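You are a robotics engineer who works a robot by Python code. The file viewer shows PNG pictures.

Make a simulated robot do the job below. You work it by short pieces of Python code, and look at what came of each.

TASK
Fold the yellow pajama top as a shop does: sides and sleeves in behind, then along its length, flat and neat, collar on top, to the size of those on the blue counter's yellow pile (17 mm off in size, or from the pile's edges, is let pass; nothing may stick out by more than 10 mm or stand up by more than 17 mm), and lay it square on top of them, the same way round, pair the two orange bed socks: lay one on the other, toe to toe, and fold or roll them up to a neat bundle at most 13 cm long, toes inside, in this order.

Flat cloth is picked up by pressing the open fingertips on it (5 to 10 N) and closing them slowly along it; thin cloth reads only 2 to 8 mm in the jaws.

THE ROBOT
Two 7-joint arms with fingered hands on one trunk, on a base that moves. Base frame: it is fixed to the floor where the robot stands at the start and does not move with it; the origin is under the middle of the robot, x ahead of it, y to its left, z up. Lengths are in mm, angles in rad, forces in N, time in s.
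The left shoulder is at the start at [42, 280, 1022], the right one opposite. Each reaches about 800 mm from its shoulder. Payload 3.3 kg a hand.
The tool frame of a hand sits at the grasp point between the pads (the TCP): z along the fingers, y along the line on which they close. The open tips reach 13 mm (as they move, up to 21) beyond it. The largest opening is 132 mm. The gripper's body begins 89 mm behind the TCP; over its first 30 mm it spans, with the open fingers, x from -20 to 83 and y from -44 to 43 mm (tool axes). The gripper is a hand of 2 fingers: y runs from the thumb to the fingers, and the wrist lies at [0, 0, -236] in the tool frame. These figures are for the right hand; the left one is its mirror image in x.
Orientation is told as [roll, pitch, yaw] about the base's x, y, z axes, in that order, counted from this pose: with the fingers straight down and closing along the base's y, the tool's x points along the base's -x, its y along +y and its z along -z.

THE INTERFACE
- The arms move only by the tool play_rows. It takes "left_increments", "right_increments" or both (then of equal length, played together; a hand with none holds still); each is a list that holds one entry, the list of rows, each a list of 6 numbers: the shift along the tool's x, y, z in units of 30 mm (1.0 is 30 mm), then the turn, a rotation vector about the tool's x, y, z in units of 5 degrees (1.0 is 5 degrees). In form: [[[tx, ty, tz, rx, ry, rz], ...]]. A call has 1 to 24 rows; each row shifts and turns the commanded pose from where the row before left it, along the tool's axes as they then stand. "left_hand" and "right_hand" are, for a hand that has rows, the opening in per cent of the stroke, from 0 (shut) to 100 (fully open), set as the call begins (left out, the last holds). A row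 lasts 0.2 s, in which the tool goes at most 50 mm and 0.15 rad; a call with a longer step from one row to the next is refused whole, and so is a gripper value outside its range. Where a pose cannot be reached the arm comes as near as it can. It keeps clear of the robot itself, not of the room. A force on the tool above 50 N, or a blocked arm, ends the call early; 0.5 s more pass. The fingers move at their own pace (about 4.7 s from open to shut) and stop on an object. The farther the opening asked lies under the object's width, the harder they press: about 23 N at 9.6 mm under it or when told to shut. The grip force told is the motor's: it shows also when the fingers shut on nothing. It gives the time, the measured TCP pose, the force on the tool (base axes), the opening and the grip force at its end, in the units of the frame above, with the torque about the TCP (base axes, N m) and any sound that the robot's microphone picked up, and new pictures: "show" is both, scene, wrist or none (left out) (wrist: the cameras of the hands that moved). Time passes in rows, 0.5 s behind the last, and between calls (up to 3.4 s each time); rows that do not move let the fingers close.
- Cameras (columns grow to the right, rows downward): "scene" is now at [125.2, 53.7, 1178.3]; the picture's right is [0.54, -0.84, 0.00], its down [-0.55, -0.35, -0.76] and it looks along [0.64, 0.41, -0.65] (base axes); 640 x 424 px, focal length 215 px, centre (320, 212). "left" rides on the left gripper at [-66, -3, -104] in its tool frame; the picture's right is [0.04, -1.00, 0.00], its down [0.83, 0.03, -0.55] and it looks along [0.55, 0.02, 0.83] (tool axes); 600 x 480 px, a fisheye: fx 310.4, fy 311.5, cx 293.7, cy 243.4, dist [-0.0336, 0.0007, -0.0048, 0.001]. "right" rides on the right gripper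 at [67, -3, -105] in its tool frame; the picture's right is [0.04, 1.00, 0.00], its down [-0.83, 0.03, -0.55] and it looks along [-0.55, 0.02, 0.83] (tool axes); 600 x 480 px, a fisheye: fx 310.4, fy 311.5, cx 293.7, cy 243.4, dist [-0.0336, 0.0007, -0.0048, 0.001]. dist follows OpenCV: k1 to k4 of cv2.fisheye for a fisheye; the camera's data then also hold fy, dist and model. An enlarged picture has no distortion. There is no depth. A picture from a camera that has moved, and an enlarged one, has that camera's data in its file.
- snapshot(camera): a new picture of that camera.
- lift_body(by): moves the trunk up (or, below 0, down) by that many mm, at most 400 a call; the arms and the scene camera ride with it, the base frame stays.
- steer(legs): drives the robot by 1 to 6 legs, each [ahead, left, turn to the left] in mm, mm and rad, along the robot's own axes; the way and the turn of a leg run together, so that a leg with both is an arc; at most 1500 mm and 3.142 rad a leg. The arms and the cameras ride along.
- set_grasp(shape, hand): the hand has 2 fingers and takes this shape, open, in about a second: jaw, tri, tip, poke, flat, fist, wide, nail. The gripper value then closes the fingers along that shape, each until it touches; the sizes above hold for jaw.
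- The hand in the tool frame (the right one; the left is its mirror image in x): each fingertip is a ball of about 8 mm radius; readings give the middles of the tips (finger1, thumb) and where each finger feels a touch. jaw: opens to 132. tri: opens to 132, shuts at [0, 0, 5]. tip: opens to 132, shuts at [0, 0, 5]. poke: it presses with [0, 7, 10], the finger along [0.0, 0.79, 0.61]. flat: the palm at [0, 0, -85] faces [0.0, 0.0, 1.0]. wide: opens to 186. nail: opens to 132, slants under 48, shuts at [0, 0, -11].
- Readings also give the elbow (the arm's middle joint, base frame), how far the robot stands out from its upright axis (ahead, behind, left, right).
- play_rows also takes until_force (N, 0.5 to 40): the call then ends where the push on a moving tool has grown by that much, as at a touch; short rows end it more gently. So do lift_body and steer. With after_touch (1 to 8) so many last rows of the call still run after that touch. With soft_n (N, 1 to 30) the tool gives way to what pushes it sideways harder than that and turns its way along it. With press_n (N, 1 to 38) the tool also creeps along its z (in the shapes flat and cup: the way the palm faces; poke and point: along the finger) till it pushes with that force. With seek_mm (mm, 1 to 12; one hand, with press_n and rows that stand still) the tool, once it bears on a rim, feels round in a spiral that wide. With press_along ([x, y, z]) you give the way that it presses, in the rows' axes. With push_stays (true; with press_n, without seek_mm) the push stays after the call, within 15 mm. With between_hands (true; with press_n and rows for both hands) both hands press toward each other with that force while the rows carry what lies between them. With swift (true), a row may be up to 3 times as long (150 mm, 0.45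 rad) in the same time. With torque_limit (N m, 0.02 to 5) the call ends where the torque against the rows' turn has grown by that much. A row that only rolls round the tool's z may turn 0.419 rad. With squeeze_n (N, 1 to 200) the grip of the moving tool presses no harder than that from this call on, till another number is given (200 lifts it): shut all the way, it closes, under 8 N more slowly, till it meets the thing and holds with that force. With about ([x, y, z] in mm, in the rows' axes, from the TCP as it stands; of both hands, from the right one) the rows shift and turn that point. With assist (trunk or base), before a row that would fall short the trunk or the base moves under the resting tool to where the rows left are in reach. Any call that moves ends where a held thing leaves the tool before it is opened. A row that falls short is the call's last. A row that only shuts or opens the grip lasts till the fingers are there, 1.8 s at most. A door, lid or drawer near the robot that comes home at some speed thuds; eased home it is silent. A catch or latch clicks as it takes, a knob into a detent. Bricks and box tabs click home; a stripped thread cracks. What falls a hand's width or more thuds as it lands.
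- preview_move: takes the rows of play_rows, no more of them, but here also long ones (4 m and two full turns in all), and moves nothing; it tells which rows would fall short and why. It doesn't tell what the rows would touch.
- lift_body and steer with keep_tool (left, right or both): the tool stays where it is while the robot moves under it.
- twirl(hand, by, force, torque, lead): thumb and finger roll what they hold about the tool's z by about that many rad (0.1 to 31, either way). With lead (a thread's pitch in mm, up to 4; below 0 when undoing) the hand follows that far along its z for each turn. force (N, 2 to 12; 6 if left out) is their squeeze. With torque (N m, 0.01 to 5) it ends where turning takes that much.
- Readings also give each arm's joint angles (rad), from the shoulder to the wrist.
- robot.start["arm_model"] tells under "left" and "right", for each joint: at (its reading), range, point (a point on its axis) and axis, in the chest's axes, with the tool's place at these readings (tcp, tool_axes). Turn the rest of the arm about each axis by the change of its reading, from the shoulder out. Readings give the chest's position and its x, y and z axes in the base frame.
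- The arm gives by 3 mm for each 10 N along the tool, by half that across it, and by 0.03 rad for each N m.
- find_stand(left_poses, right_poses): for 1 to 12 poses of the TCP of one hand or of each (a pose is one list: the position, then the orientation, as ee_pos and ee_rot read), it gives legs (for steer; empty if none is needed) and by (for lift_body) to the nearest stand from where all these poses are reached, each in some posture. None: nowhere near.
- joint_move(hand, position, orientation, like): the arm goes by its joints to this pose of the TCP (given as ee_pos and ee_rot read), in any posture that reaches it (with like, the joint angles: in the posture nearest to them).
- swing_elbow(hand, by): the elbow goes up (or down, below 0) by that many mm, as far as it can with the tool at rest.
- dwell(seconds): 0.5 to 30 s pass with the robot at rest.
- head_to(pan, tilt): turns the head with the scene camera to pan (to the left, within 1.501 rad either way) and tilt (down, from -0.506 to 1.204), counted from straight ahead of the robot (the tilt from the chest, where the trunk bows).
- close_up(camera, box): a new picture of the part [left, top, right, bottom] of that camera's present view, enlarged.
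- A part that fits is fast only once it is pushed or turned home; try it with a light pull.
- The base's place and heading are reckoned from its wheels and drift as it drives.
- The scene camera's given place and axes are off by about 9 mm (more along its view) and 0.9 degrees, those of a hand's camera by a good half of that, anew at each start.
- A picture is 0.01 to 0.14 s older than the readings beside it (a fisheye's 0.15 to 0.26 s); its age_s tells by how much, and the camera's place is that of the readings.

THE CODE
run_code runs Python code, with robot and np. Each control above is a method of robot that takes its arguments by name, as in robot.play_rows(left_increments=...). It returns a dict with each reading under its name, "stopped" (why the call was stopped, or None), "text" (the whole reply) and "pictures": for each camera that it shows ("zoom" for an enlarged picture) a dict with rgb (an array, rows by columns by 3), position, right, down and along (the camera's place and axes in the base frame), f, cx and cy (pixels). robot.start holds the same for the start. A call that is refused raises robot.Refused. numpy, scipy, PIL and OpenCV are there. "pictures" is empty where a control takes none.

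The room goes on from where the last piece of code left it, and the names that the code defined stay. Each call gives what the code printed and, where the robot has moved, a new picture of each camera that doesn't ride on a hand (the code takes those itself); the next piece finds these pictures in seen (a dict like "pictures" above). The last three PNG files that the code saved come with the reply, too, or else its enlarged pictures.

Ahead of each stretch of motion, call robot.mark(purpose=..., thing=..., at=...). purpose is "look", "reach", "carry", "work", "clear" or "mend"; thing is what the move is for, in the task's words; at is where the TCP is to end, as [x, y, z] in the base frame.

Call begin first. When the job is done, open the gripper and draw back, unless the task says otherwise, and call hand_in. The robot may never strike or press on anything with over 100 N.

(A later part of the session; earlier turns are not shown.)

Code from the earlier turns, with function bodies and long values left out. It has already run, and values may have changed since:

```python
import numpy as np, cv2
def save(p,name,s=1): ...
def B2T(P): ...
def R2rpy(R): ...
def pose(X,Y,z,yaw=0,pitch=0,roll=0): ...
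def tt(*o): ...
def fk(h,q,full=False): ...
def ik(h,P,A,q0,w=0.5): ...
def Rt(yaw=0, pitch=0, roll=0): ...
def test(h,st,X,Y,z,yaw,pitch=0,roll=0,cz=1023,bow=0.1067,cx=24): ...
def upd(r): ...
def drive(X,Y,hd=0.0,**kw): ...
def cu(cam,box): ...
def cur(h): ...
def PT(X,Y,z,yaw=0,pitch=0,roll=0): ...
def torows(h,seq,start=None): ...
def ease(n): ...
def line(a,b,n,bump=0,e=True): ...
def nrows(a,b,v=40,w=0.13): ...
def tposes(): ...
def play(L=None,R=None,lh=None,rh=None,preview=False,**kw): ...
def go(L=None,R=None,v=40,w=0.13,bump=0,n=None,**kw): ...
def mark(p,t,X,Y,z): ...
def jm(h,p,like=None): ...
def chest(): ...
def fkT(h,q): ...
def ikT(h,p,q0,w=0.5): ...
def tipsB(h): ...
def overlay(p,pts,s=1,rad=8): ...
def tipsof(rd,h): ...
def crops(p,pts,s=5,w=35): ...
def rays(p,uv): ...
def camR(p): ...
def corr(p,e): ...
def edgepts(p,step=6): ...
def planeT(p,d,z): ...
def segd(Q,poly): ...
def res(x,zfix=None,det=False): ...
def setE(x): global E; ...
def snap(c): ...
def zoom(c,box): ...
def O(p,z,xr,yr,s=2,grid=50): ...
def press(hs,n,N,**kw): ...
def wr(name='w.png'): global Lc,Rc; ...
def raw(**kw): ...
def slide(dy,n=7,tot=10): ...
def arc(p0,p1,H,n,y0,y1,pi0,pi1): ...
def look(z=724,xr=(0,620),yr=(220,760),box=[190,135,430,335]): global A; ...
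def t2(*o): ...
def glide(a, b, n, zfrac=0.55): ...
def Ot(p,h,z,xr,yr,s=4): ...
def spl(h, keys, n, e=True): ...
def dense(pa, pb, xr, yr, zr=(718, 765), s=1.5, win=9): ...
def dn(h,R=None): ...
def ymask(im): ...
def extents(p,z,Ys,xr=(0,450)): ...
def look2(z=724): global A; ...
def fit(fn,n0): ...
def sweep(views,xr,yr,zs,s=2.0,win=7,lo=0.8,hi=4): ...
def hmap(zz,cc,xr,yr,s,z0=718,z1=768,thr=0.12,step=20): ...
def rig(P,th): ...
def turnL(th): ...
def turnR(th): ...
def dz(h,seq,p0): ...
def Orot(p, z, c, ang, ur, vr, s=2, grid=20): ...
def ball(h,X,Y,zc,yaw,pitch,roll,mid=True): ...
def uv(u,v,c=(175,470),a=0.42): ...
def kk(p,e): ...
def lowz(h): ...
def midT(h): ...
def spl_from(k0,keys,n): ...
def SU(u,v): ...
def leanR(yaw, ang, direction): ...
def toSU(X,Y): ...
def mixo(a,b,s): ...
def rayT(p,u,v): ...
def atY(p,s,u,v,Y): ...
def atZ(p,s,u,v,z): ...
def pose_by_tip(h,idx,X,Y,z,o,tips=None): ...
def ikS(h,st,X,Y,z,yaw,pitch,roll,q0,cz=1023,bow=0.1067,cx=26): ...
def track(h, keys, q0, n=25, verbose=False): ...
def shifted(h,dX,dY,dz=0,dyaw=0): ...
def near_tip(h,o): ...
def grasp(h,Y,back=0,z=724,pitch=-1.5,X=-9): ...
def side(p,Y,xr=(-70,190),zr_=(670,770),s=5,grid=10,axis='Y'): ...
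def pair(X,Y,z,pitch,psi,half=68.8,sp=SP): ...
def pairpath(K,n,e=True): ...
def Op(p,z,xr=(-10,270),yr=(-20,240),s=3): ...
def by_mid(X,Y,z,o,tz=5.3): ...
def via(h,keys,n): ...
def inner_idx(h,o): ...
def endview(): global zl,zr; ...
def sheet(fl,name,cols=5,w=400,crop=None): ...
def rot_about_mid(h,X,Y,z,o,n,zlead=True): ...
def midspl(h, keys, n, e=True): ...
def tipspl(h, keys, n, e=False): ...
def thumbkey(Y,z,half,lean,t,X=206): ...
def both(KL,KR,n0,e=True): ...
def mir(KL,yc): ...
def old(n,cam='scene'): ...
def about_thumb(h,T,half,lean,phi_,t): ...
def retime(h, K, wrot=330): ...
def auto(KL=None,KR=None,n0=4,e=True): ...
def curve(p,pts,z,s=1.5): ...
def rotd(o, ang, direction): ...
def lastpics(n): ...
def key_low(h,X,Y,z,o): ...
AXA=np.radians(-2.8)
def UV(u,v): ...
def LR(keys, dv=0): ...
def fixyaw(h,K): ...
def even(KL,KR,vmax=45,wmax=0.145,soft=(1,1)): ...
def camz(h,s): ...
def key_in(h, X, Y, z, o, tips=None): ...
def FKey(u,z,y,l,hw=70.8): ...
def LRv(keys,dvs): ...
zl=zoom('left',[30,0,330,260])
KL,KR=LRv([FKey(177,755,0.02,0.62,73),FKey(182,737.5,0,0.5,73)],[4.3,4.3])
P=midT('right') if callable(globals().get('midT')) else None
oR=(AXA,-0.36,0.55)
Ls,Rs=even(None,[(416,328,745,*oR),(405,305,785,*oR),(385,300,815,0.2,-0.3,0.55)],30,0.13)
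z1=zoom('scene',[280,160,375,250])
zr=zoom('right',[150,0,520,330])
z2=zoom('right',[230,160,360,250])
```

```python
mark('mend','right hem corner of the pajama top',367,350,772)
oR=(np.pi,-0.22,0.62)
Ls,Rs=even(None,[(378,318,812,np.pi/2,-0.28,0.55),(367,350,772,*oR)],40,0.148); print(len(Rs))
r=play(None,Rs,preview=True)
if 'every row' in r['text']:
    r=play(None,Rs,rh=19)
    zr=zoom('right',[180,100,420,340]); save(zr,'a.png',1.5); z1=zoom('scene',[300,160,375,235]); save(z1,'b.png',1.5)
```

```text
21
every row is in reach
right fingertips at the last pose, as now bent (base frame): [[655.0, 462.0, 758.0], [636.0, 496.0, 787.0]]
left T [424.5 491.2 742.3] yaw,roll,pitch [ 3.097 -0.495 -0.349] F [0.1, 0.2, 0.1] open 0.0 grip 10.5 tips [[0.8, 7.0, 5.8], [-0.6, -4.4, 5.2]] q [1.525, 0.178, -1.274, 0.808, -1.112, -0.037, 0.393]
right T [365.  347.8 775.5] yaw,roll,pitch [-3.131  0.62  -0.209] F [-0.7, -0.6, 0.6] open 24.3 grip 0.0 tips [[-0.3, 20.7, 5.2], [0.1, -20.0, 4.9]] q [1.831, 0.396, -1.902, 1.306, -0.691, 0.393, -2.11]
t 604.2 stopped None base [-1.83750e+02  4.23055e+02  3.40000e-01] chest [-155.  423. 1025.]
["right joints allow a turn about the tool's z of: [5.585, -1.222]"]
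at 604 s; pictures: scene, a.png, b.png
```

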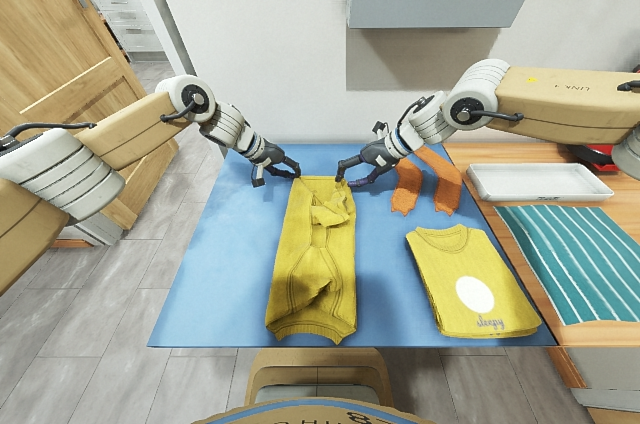

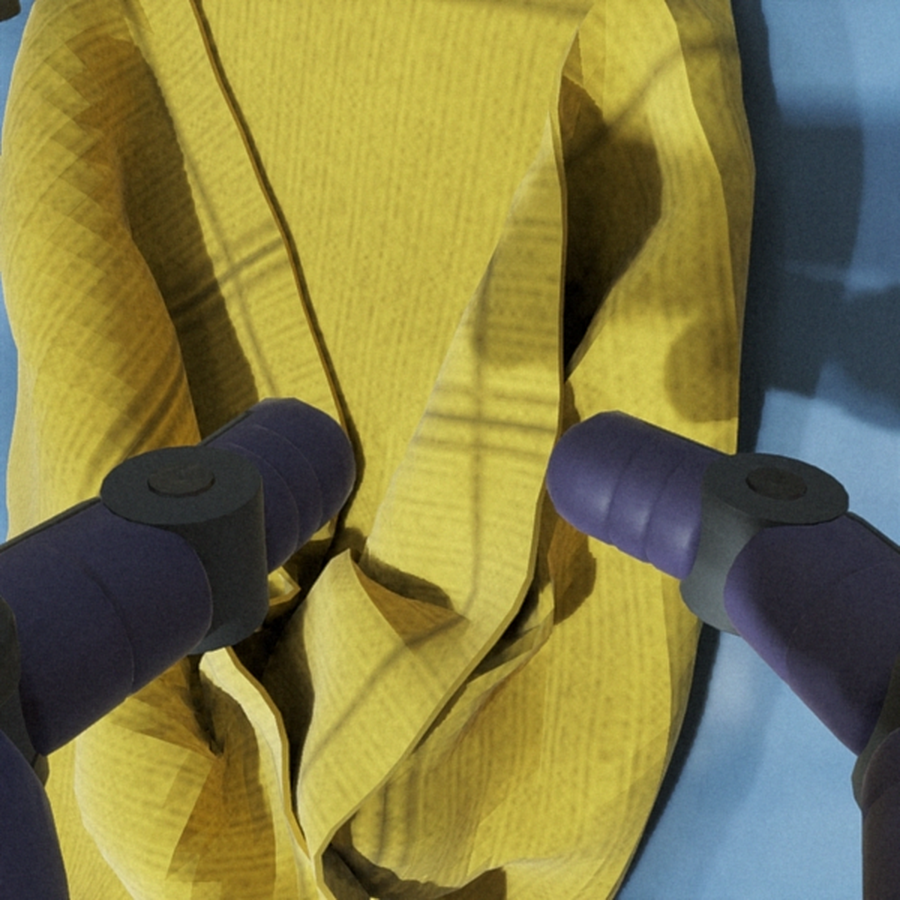

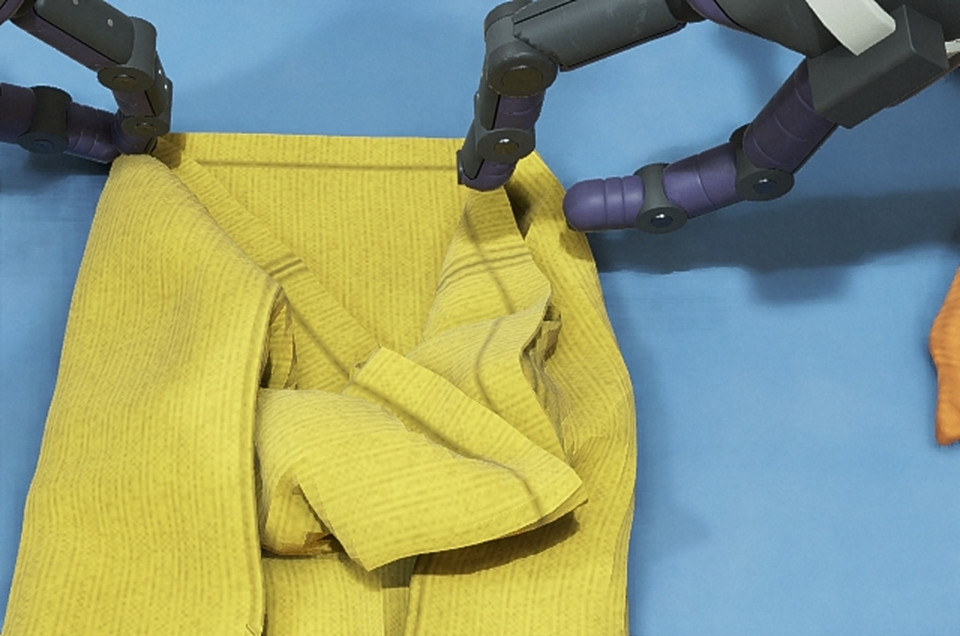

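```python
print(t2((z1,1.5,527,247),(zr,1.5,560,422)),t2((z1,1.5,552,300),(zr,1.5,527,590)))
K=[key_low('right',374,338,748,oR),key_low('right',375,341,735,oR),key_low('right',375,349,734,oR)]
Ls,Rs=auto(None,K,6); r=play(None,Rs)
print([B2T(t).round(1) for t in tipsB('right')])
zr=zoom('right',[200,130,400,330]); save(zr,'a.png',1.3); z1=zoom('scene',[310,165,370,225]); save(z1,'b.png',1.4)
```

```text
(array([367.7, 351.9, 742.6]), array([0.2, 0.2])) (array([341.3, 347.4, 747.5]), array([1.1, 1.1]))
left T [424.4 491.2 742.3] yaw,roll,pitch [ 3.097 -0.495 -0.349] F [0.1, 0.2, 0.2] open 0.0 grip 10.5 tips [[0.8, 7.0, 5.8], [-0.6, -4.4, 5.2]] q [1.525, 0.178, -1.274, 0.808, -1.112, -0.037, 0.393]
right T [372.3 361.9 750. ] yaw,roll,pitch [ 3.137  0.626 -0.225] F [-0.9, -0.5, 0.7] open 24.3 grip 0.2 tips [[-0.3, 20.7, 5.2], [0.1, -20.0, 4.9]] q [1.766, 0.346, -1.911, 1.237, -0.644, 0.367, -2.126]
t 605.6 stopped None base [-1.83750e+02  4.23055e+02  3.40000e-01] chest [-155.  423. 1025.]
["right joints allow a turn about the tool's z of: [5.76, -1.222]"]
[array([375.6, 348.1, 734. ]), array([370.7, 380.9, 757.6])]
at 606 s; pictures: scene, a.png, b.png
```

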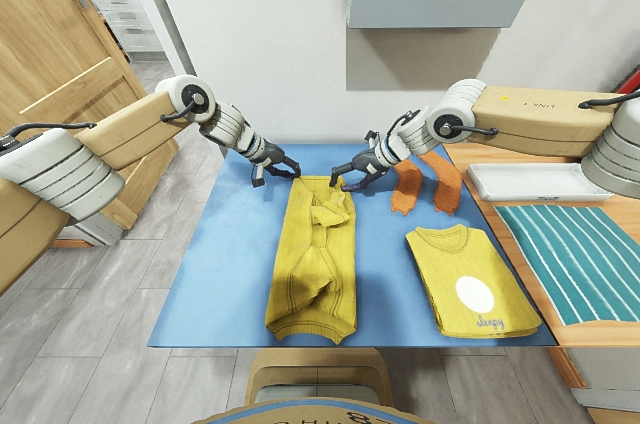

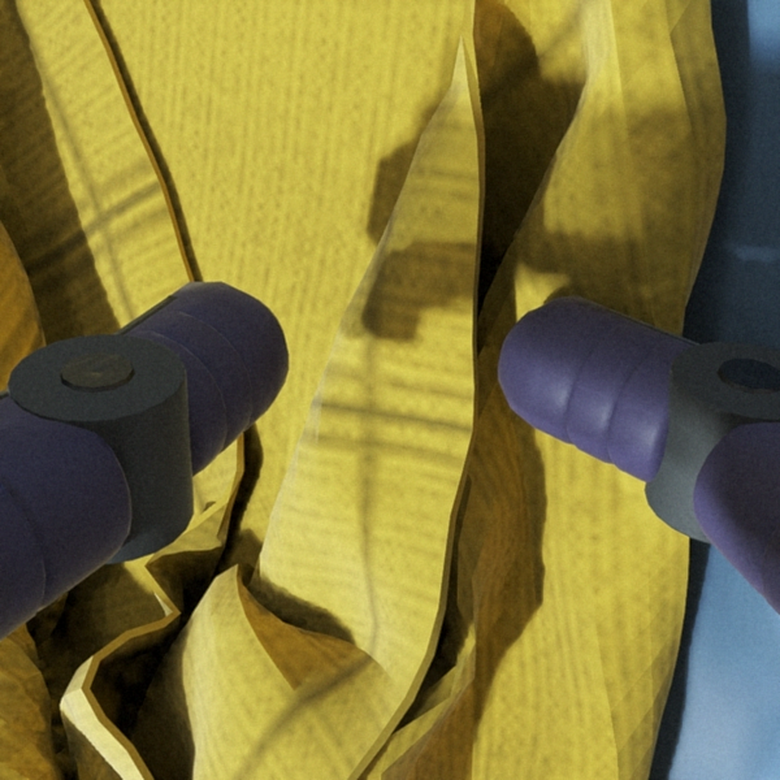

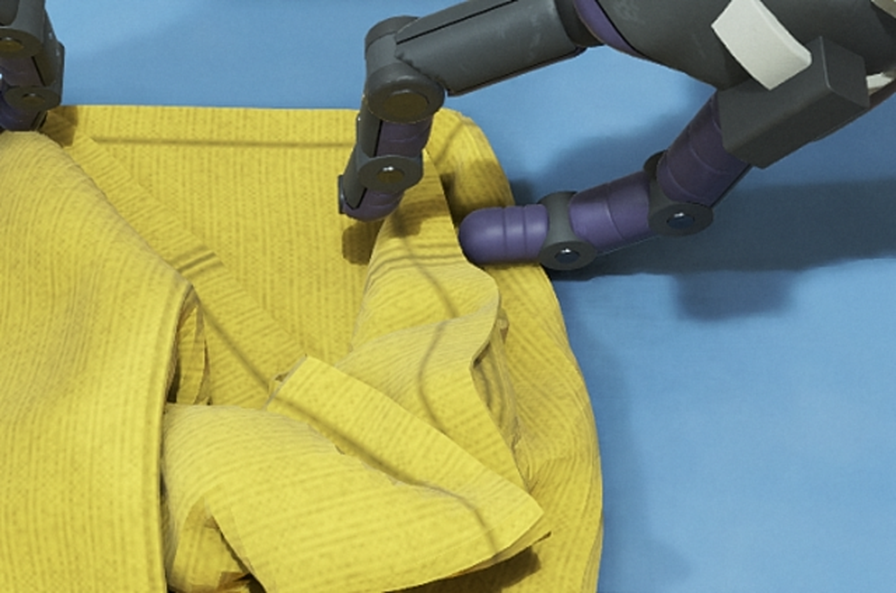

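```python
Rs=midspl('right',[(372,367.5,743.5,*oR,1)],4,False); r=play(None,Rs+[Rs[-1]]*2,rh=0)
Ls,Rs=even(None,[(376,358,762,*oR),(384,345,785,np.pi,-0.2,0.55)],22,0.12); r=play(None,Rs)
zr=zoom('right',[150,80,450,380]); save(zr,'a.png',1.4); z1=zoom('scene',[280,150,385,250]); save(z1,'b.png',1.6)
```

```text
left T [424.4 491.2 742.3] yaw,roll,pitch [ 3.097 -0.495 -0.349] F [0.2, 0.3, 0.0] open 0.0 grip 10.4 tips [[0.8, 7.0, 5.8], [-0.6, -4.4, 5.2]] q [1.525, 0.178, -1.274, 0.808, -1.112, -0.037, 0.393]
right T [371.1 364.7 747.8] yaw,roll,pitch [ 3.141  0.618 -0.222] F [-0.6, -0.4, 0.2] open 0.0 grip 23.3 tips [[-0.3, 7.9, 5.7], [-0.2, -1.9, 3.1]] q [1.765, 0.335, -1.913, 1.237, -0.648, 0.358, -2.121]
t 607.5 stopped None base [-1.83750e+02  4.23055e+02  3.40000e-01] chest [-155.  423. 1025.]
["right joints allow a turn about the tool's z of: [5.76, -1.222]"]
left T [424.4 491.2 742.3] yaw,roll,pitch [ 3.097 -0.495 -0.349] F [0.0, 0.1, 0.3] open 0.0 grip 10.5 tips [[0.8, 7.0, 5.8], [-0.6, -4.4, 5.2]] q [1.525, 0.178, -1.274, 0.808, -1.112, -0.037, 0.393]
right T [383.4 341.9 790.7] yaw,roll,pitch [ 3.135  0.547 -0.204] F [-0.8, -0.6, 0.2] open 0.0 grip 3.1 tips [[-0.4, 7.1, 4.6], [-0.1, -6.1, 3.6]] q [1.89, 0.305, -1.939, 1.164, -0.766, 0.469, -2.107]
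t 608.8 stopped None base [-1.83750e+02  4.23055e+02  3.40000e-01] chest [-155.  423. 1025.]
["right joints allow a turn about the tool's z of: [5.76, -1.396]"]
at 609 s; pictures: scene, a.png, b.png
```

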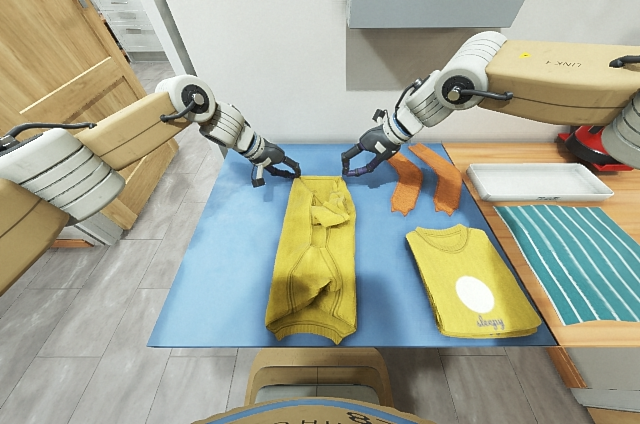

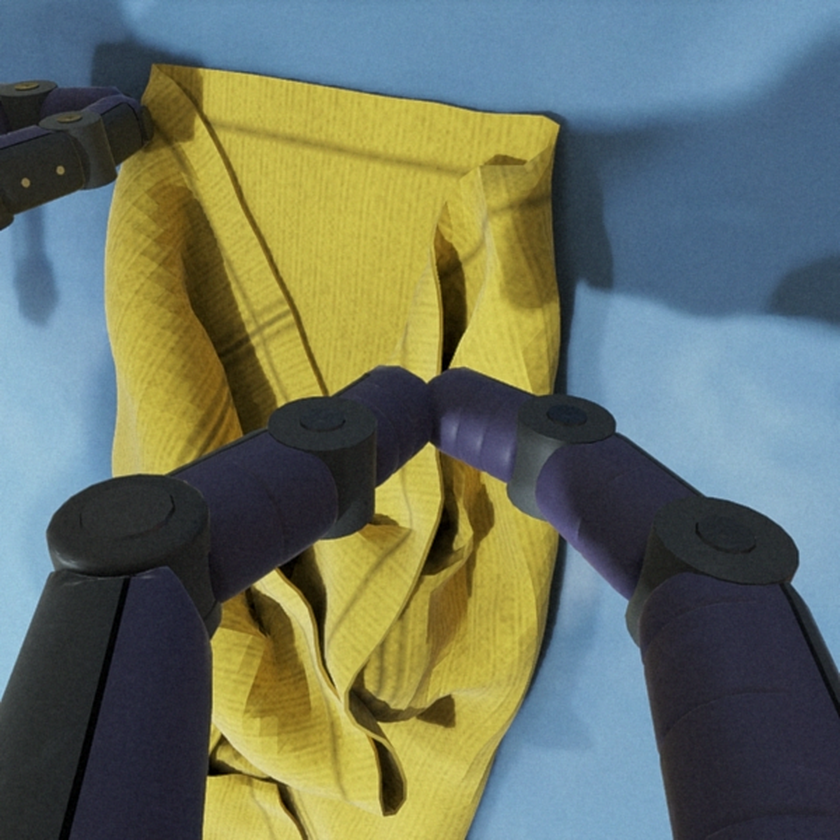

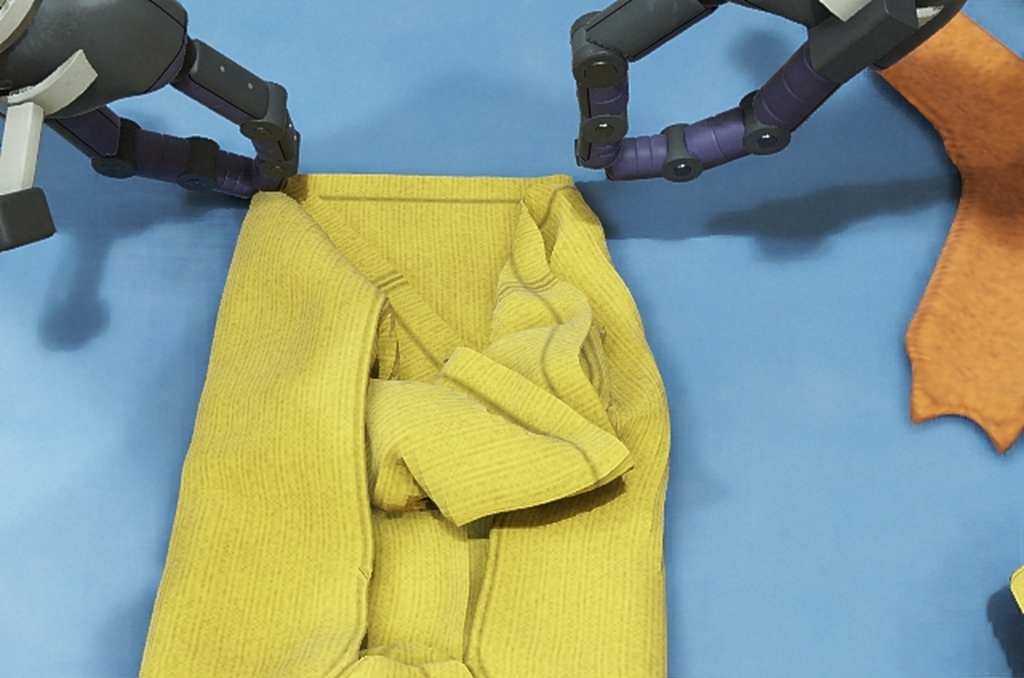

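```python
oR=(np.pi,-0.25,0.25)
Ls,Rs=even(None,[(366,368,772,*oR)],20,0.1); r=play(None,Rs,rh=22)
zr=zoom('right',[180,100,420,340]); save(zr,'a.png',1.5); z1=zoom('scene',[300,160,375,235]); save(z1,'b.png',1.5)
```

```text
left T [424.5 491.4 742.3] yaw,roll,pitch [ 3.097 -0.497 -0.349] F [0.1, 0.0, 0.1] open 0.0 grip 9.8 tips [[0.8, 7.0, 5.8], [-0.6, -4.4, 5.2]] q [1.525, 0.178, -1.276, 0.806, -1.112, -0.037, 0.393]
right T [364.6 367.3 775.9] yaw,roll,pitch [-3.135  0.255 -0.244] F [-0.6, -0.6, 0.1] open 29.7 grip 0.1 tips [[0.6, 22.9, 5.3], [-0.3, -23.2, 5.0]] q [1.97, 0.072, -1.998, 1.194, -0.946, 0.295, -1.939]
t 610.3 stopped None base [-1.83750e+02  4.23055e+02  3.40000e-01] chest [-155.  423. 1025.]
["right joints allow a turn about the tool's z of: [5.411, -1.396]"]
at 610 s; pictures: scene, a.png, b.png
```

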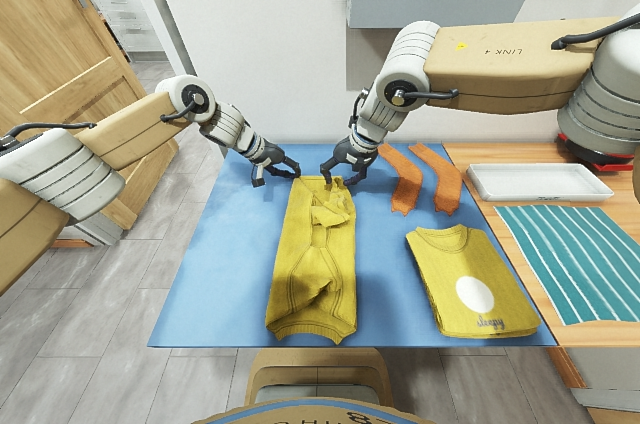

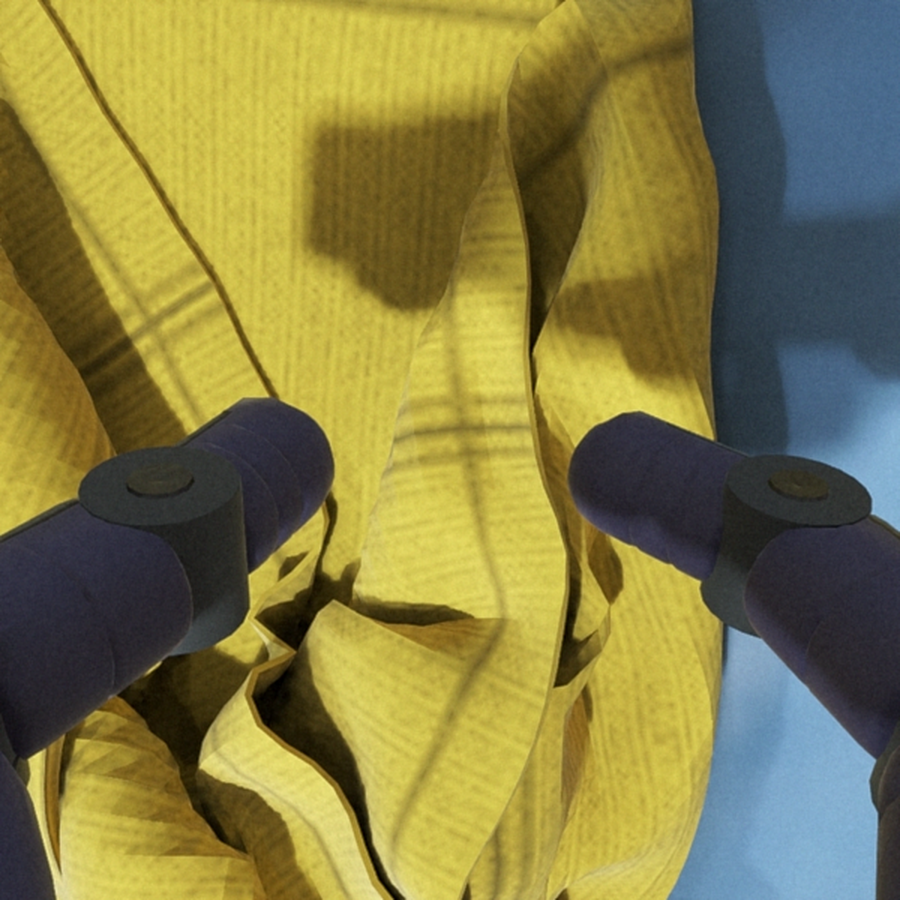

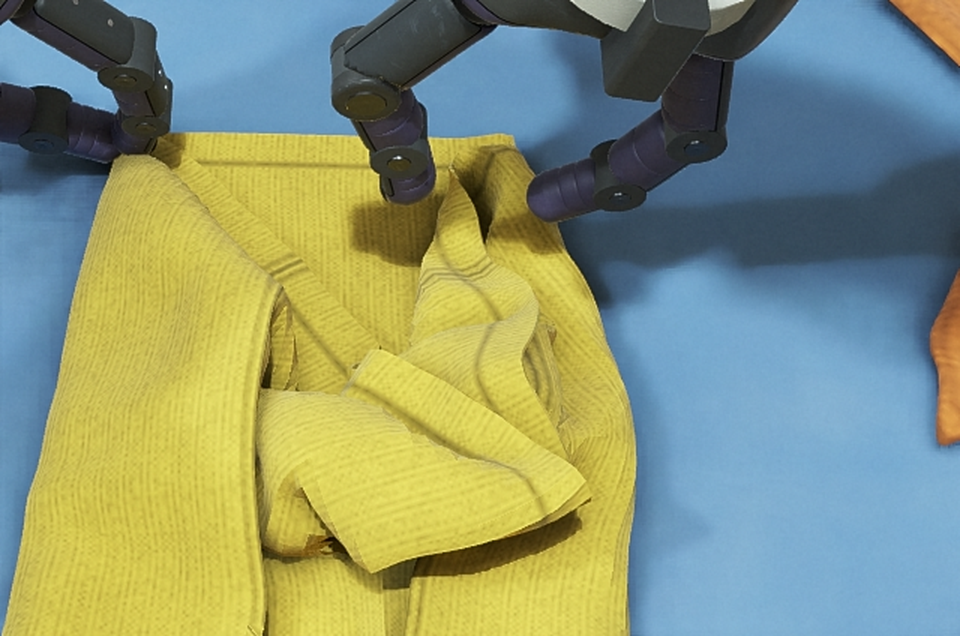

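```python
print(t2((z1,1.5,494,262),(zr,1.5,532,430)),t2((z1,1.5,422,283),(zr,1.5,393,440)))
oR=(np.pi,-0.28,0.1)
Ls,Rs=auto(None,[(365,364,755,*oR),(365,363.5,736.5,*oR)],6); r=play(None,Rs,rh=13)
print([B2T(t).round(1) for t in tipsB('right')])
zr=zoom('right',[200,130,400,330]); save(zr,'a.png',1.3)
```

```text
(array([364.9, 363.2, 738.9]), array([0.5, 0.5])) (array([358.9, 386.3, 735.8]), array([0.6, 0.6]))
left T [424.5 491.7 742.3] yaw,roll,pitch [ 3.097 -0.497 -0.349] F [0.1, 0.0, 0.5] open 0.0 grip 10.5 tips [[0.8, 7.0, 5.8], [-0.6, -4.4, 5.2]] q [1.525, 0.178, -1.276, 0.806, -1.112, -0.037, 0.393]
right T [364.3 362.5 741.6] yaw,roll,pitch [ 3.138  0.095 -0.285] F [-0.4, -0.4, 0.1] open 16.2 grip 0.1 tips [[-0.8, 15.7, 4.9], [0.0, -16.7, 5.3]] q [1.934, -0.061, -2.075, 1.134, -1.005, 0.208, -1.876]
t 612.7 stopped None base [-1.83750e+02  4.23055e+02  3.40000e-01] chest [-155.  423. 1025.]
["right joints allow a turn about the tool's z of: [5.236, -1.396]"]
[array([365.2, 347.4, 735.3]), array([365.4, 379.7, 738.1])]
at 613 s; pictures: scene, a.png
```

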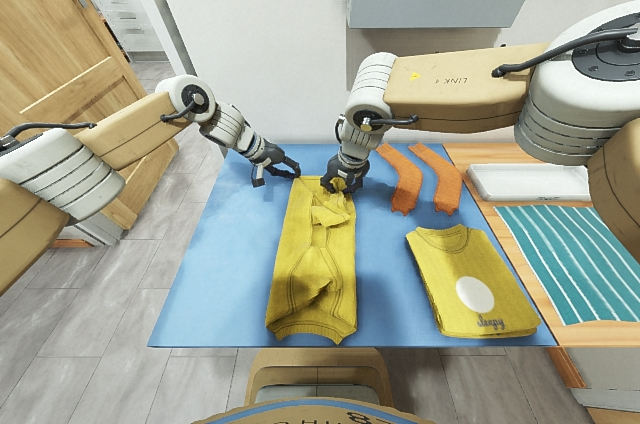

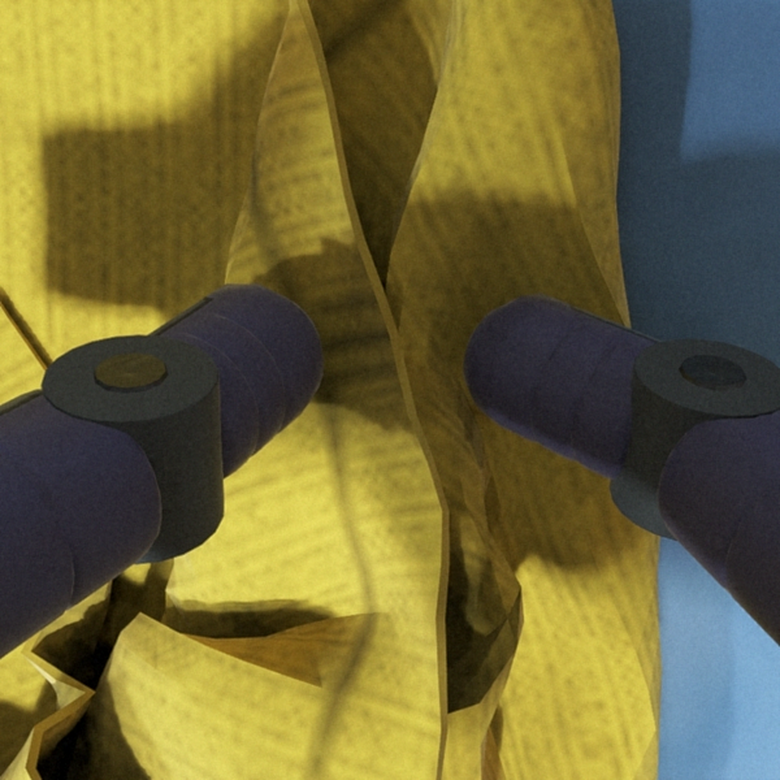

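```python
oR=(np.pi,-0.28,-0.02)
Rs=midspl('right',[(364,366,745,np.pi,-0.28,0.2,1),(363,371.5,744,np.pi,-0.28,0.15,2.2),(363,371.5,734.5,*oR,3.6)],7); r=play(None,Rs,rh=22)
print([B2T(t).round(1) for t in tipsB('right')])
zr=zoom('right',[200,130,400,330]); save(zr,'a.png',1.2)
Rs=midspl('right',[(363,360,734.5,*oR,1)],4,False); r=play(None,Rs+[Rs[-1]]*3,rh=0)
Ls,Rs=even(None,[(368,356,755,np.pi,-0.26,0.15),(380,346,778,np.pi,-0.22,0.4)],22,0.12); r=play(None,Rs)
zr=zoom('right',[150,80,450,380]); save(zr,'c.png',1.4); z1=zoom('scene',[280,150,385,250]); save(z1,'b.png',1.6)
```

```text
left T [424.4 491.8 742.3] yaw,roll,pitch [ 3.097 -0.497 -0.349] F [0.4, 0.1, 0.3] open 0.0 grip 10.2 tips [[0.8, 7.0, 5.8], [-0.6, -4.4, 5.2]] q [1.525, 0.178, -1.276, 0.806, -1.11, -0.037, 0.393]
right T [361.7 371.7 739.6] yaw,roll,pitch [-3.14  -0.016 -0.271] F [-0.5, -0.6, -0.2] open 27.9 grip 0.1 tips [[-0.1, 22.2, 4.8], [0.6, -22.4, 5.4]] q [1.939, -0.239, -2.178, 0.956, -1.066, 0.323, -1.862]
t 614.5 stopped None base [-1.83750e+02  4.23055e+02  3.40000e-01] chest [-155.  423. 1026.]
["right joints allow a turn about the tool's z of: [5.411, -0.698]"]
[array([362.8, 349.5, 735.3]), array([363.7, 394. , 734.2])]
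left T [424.4 491.8 742.3] yaw,roll,pitch [ 3.097 -0.497 -0.349] F [0.1, 0.1, 0.3] open 0.0 grip 10.7 tips [[0.8, 7.0, 5.8], [-0.6, -4.4, 5.2]] q [1.525, 0.178, -1.276, 0.806, -1.11, -0.037, 0.391]
right T [361.4 360.2 740.1] yaw,roll,pitch [-3.136 -0.024 -0.286] F [-0.5, -0.3, 0.3] open 0.0 grip 22.9 tips [[-0.4, 8.0, 6.5], [-0.4, -8.6, 5.9]] q [1.953, -0.195, -2.166, 1.033, -1.065, 0.274, -1.845]
t 616.2 stopped None base [-1.83750e+02  4.23055e+02  3.40000e-01] chest [-155.  423. 1026.]
["right joints allow a turn about the tool's z of: [5.236, -1.222]"]
left T [424.4 491.3 742.3] yaw,roll,pitch [ 3.097 -0.495 -0.349] F [0.3, -0.1, 0.4] open 0.0 grip 10.3 tips [[0.8, 7.0, 5.8], [-0.6, -4.4, 5.2]] q [1.525, 0.178, -1.276, 0.808, -1.11, -0.037, 0.393]
right T [378.5 343.2 781.9] yaw,roll,pitch [ 3.134  0.398 -0.22 ] F [-0.8, -0.5, 0.1] open 0.0 grip 23.3 tips [[-0.4, 8.0, 6.5], [-0.4, -8.6, 5.9]] q [1.948, 0.215, -2.011, 1.194, -0.822, 0.398, -2.019]
t 618.4 stopped None base [-1.83750e+02  4.23055e+02  3.40000e-01] chest [-155.  423. 1026.]
["right joints allow a turn about the tool's z of: [5.585, -1.396]"]
at 618 s; pictures: scene, a.png, c.png, b.png
```

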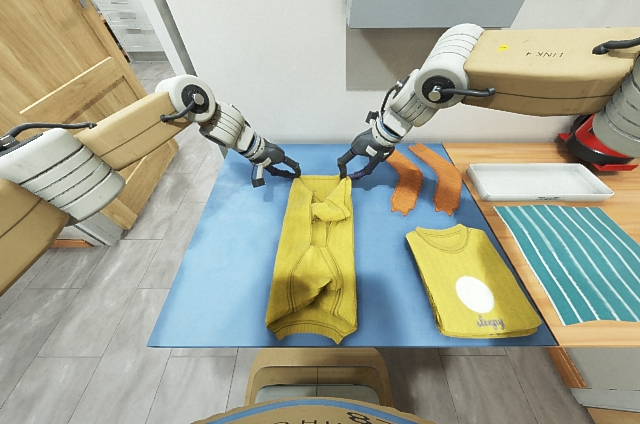

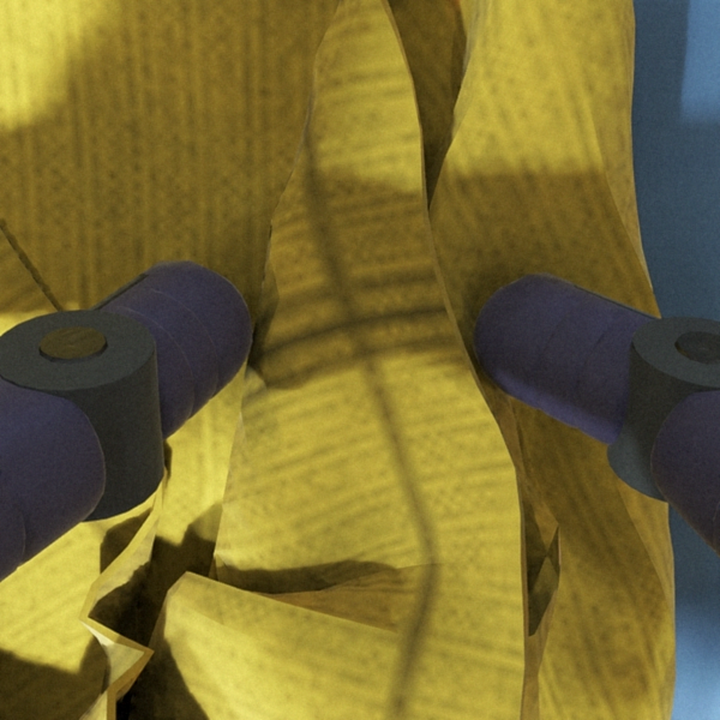

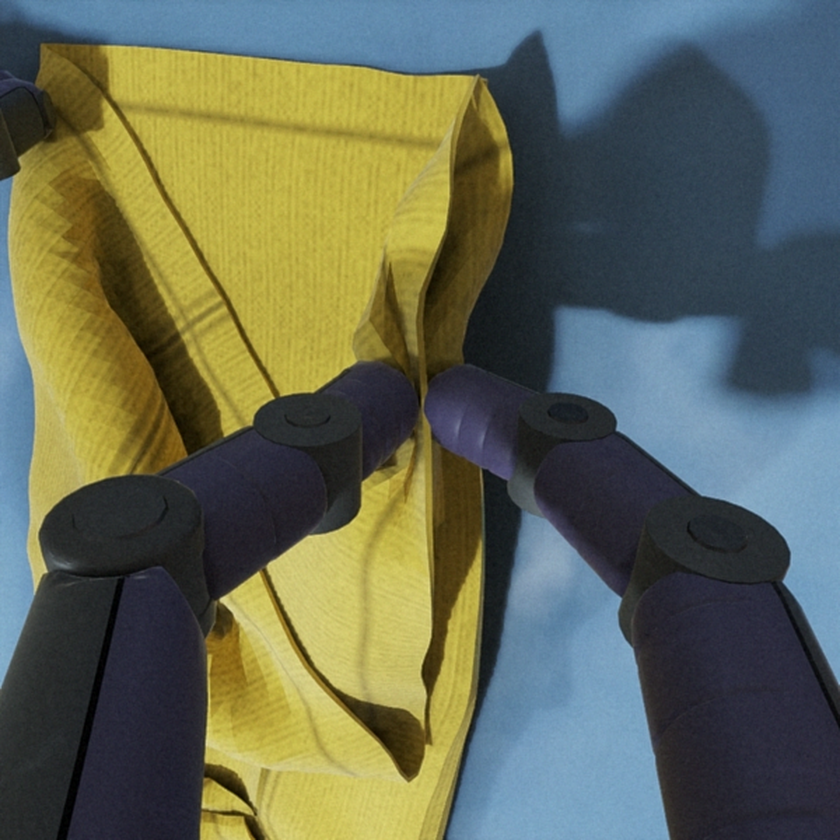

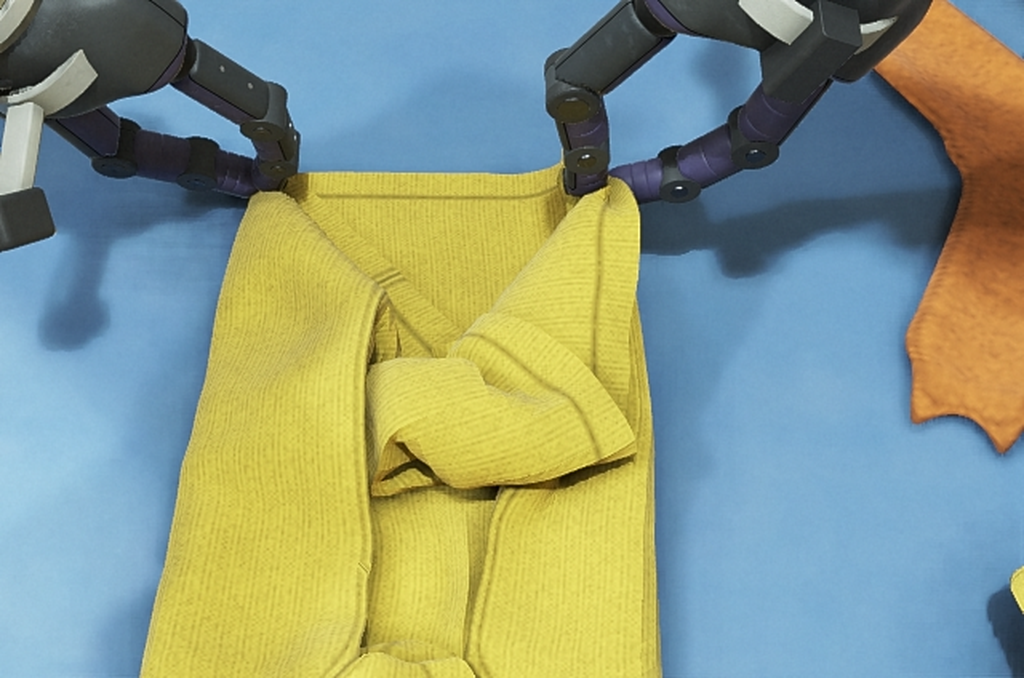

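```python
mark('mend','left hem corner of the pajama top',358,440,765)
r=play([cur('left')]*3,None,lh=12)
oL=(np.pi,-0.3,-0.1)
Ls,Rs=even([(422,497,750,np.pi,-0.35,-0.5),(400,480,778,np.pi,-0.33,-0.35),(358,440,768,*oL)],None,30,0.12)
r=play(Ls,None,preview=True)
if 'every row' in r['text']:
    r=play(Ls,None,lh=20)
    zl=zoom('left',[160,30,440,310]); save(zl,'a.png',1.5); z1=zoom('scene',[280,150,385,250]); save(z1,'b.png',1.6)
```

```text
left T [424.4 491.3 742.3] yaw,roll,pitch [ 3.097 -0.495 -0.349] F [0.4, 0.1, 0.4] open 17.1 grip 0.1 tips [[0.9, 15.2, 4.6], [0.5, -15.7, 4.1]] q [1.525, 0.178, -1.276, 0.808, -1.11, -0.037, 0.393]
right T [378.9 343.3 782.4] yaw,roll,pitch [ 3.134  0.398 -0.22 ] F [-0.7, -0.6, -0.1] open 0.0 grip 23.0 tips [[-0.4, 8.0, 6.5], [-0.4, -8.6, 5.9]] q [1.95, 0.213, -2.012, 1.19, -0.822, 0.4, -2.019]
t 619.8 stopped None base [-1.83750e+02  4.23055e+02  3.40000e-01] chest [-155.  423. 1026.]
["left joints allow a turn about the tool's z of: [4.363, -4.014]"]
every row is in reach
left fingertips at the last pose, as now bent (base frame): [[611.0, 547.0, 770.0], [601.0, 577.0, 768.0]]
left T [355.5 440.3 773.1] yaw,roll,pitch [ 3.14  -0.105 -0.297] F [0.5, -0.3, -0.1] open 27.6 grip 0.1 tips [[0.1, 21.0, 4.7], [0.3, -20.3, 3.6]] q [1.766, -0.147, -1.527, 0.869, -1.401, -0.148, 0.986]
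right T [378.9 342.8 782.3] yaw,roll,pitch [ 3.134  0.399 -0.219] F [-0.8, -0.4, 0.0] open 0.0 grip 22.7 tips [[-0.4, 8.0, 6.5], [-0.4, -8.6, 5.9]] q [1.948, 0.213, -2.012, 1.189, -0.822, 0.4, -2.021]
t 622.0 stopped None base [-1.83750e+02  4.23055e+02  3.40000e-01] chest [-155.  422. 1026.]
["left joints allow a turn about the tool's z of: [3.84, -2.094]"]
at 622 s; pictures: scene, a.png, b.png
```

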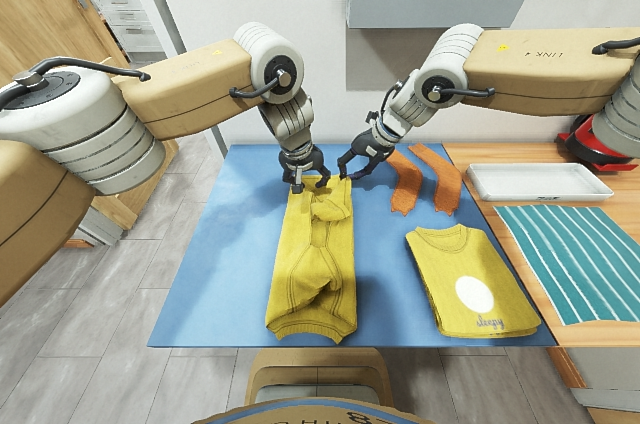

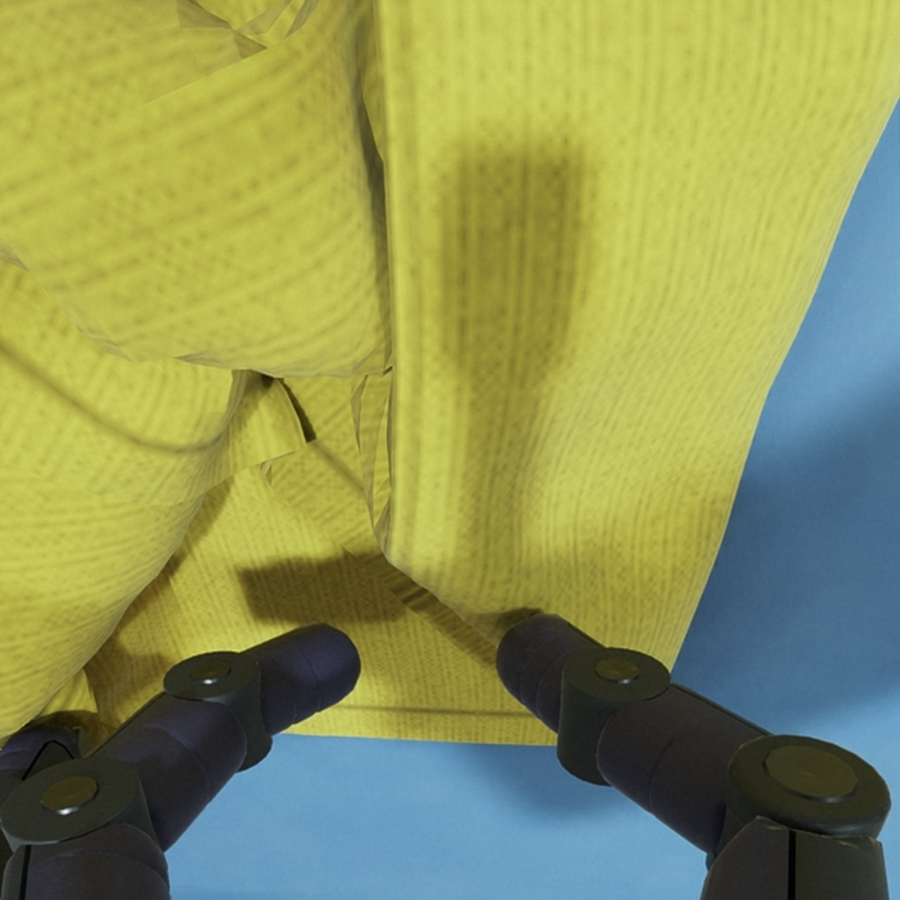

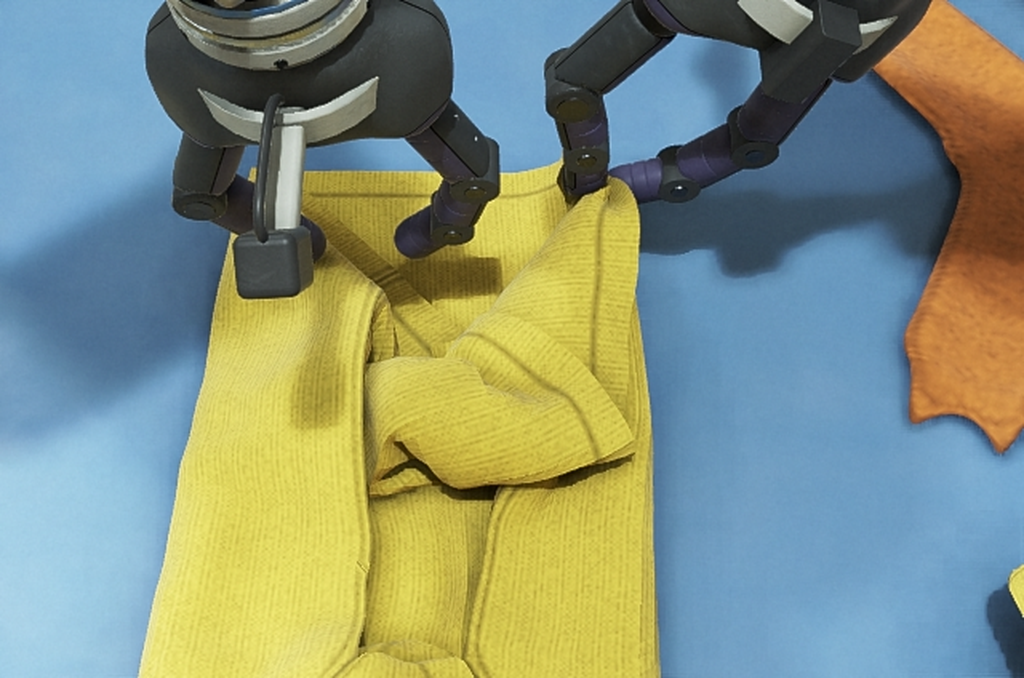

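```python
print(t2((zl,1.5,388,560),(z1,1.6,384,289)),t2((zl,1.5,390,372),(z1,1.6,366,366)),atZ(zl,1.5,388,560,738),atZ(zl,1.5,388,560,745))
oL=(np.pi,-0.3,0.0)
Ls,Rs=auto([(351,441,736,*oL)],None,4); r=play(Ls,None,preview=True)
if 'every row' in r['text']:
    r=play(Ls,None)
    print([B2T(t).round(1) for t in tipsB('left')])
    zl=zoom('left',[190,110,400,320]); save(zl,'a.png',1.3)
```

```text
(array([353.5, 431.1, 744.1]), array([0.4, 0.4])) (array([311.2, 436.7, 748.3]), array([0.1, 0.1])) [358. 430. 738.] [352.3 431.5 745. ]
every row is in reach
left fingertips at the last pose, as now bent (base frame): [[608.0, 541.0, 736.0], [593.0, 580.0, 737.0]]
left T [349.8 440.5 741.5] yaw,roll,pitch [-3.14e+00 -2.00e-03 -3.07e-01] F [0.7, -0.2, 0.0] open 27.6 grip 0.0 tips [[0.1, 21.0, 4.7], [0.3, -20.3, 3.6]] q [1.768, -0.258, -1.73, 0.799, -1.349, -0.079, 1.068]
right T [378.7 342.7 782.3] yaw,roll,pitch [ 3.134  0.399 -0.219] F [-0.9, -0.3, 0.0] open 0.0 grip 23.0 tips [[-0.4, 8.0, 6.5], [-0.4, -8.6, 5.9]] q [1.948, 0.213, -2.012, 1.189, -0.822, 0.4, -2.021]
t 623.3 stopped None base [-1.83750e+02  4.23055e+02  3.40000e-01] chest [-156.  422. 1026.]
["left joints allow a turn about the tool's z of: [1.396, -2.094]"]
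[array([351.4, 419.5, 737.1]), array([351.2, 460.8, 738.1])]
at 623 s; pictures: scene, a.png
```

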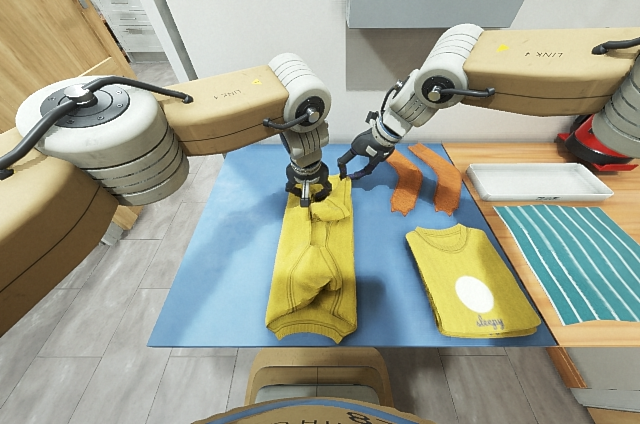

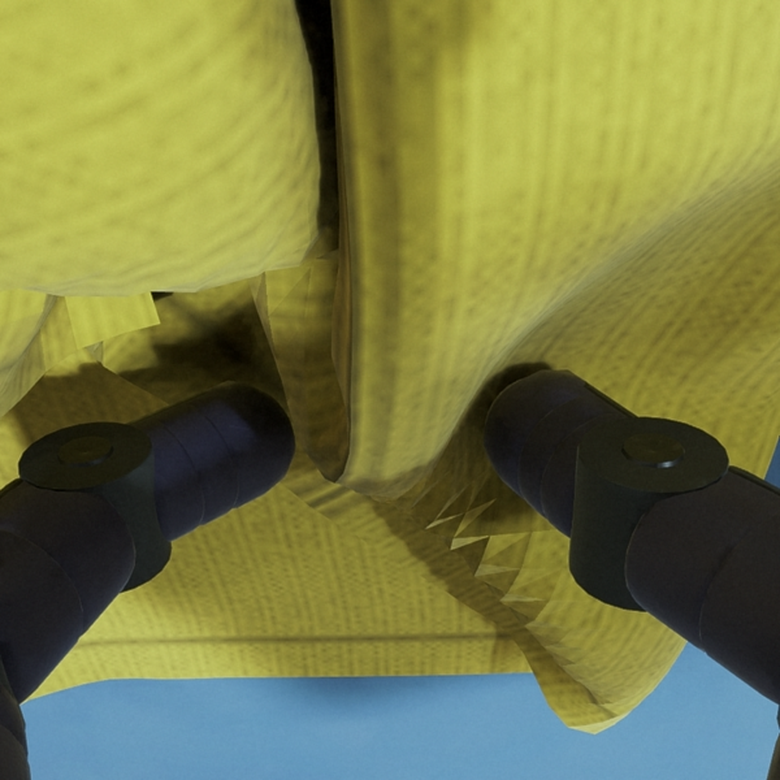

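```python
Ls=midspl('left',[(351,436,736,np.pi,-0.3,-0.04,1)],4,False); r=play(Ls+[Ls[-1]]*3,None,lh=0)
Ls,Rs=even([(350,440,760,np.pi,-0.28,-0.15),(340,465,790,np.pi,-0.2,-0.35)],None,22,0.12); r=play(Ls,None)
zl=zoom('left',[130,60,460,390]); save(zl,'a.png',1.4); z1=zoom('scene',[260,140,390,260]); save(z1,'b.png',1.6); zr=zoom('right',[60,60,400,400]); save(zr,'c.png',1.4)
```

```text
left T [349.6 436.6 740.3] yaw,roll,pitch [-3.138 -0.034 -0.297] F [0.5, 0.1, 0.4] open 0.0 grip 22.5 tips [[0.1, 9.7, 7.5], [0.7, -8.1, 5.6]] q [1.761, -0.236, -1.712, 0.817, -1.332, -0.073, 1.059]
right T [378.7 343.1 782. ] yaw,roll,pitch [ 3.133  0.399 -0.219] F [-0.4, -0.6, 0.1] open 0.0 grip 23.0 tips [[-0.4, 8.0, 6.5], [-0.4, -8.6, 5.9]] q [1.948, 0.211, -2.012, 1.189, -0.822, 0.4, -2.019]
t 625.3 stopped None base [-1.83750e+02  4.23055e+02  3.40000e-01] chest [-155.  422. 1026.]
["left joints allow a turn about the tool's z of: [2.094, -2.094]"]
left T [338.3 467.7 795. ] yaw,roll,pitch [ 3.138 -0.354 -0.201] F [0.3, -0.2, 0.1] open 0.0 grip 23.1 tips [[0.0, 9.8, 7.1], [-0.5, -8.0, 6.6]] q [1.799, 0.187, -1.553, 1.244, -1.241, 0.099, 1.058]
right T [378.8 343.5 782.1] yaw,roll,pitch [ 3.134  0.398 -0.219] F [-0.5, -0.4, -0.1] open 0.0 grip 22.7 tips [[-0.4, 8.0, 6.5], [-0.4, -8.6, 5.9]] q [1.948, 0.213, -2.012, 1.189, -0.822, 0.4, -2.019]
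t 627.0 stopped None base [-1.83750e+02  4.23055e+02  3.40000e-01] chest [-155.  423. 1026.]
["left joints allow a turn about the tool's z of: [4.712, -2.094]"]
at 627 s; pictures: scene, a.png, b.png, c.png
```

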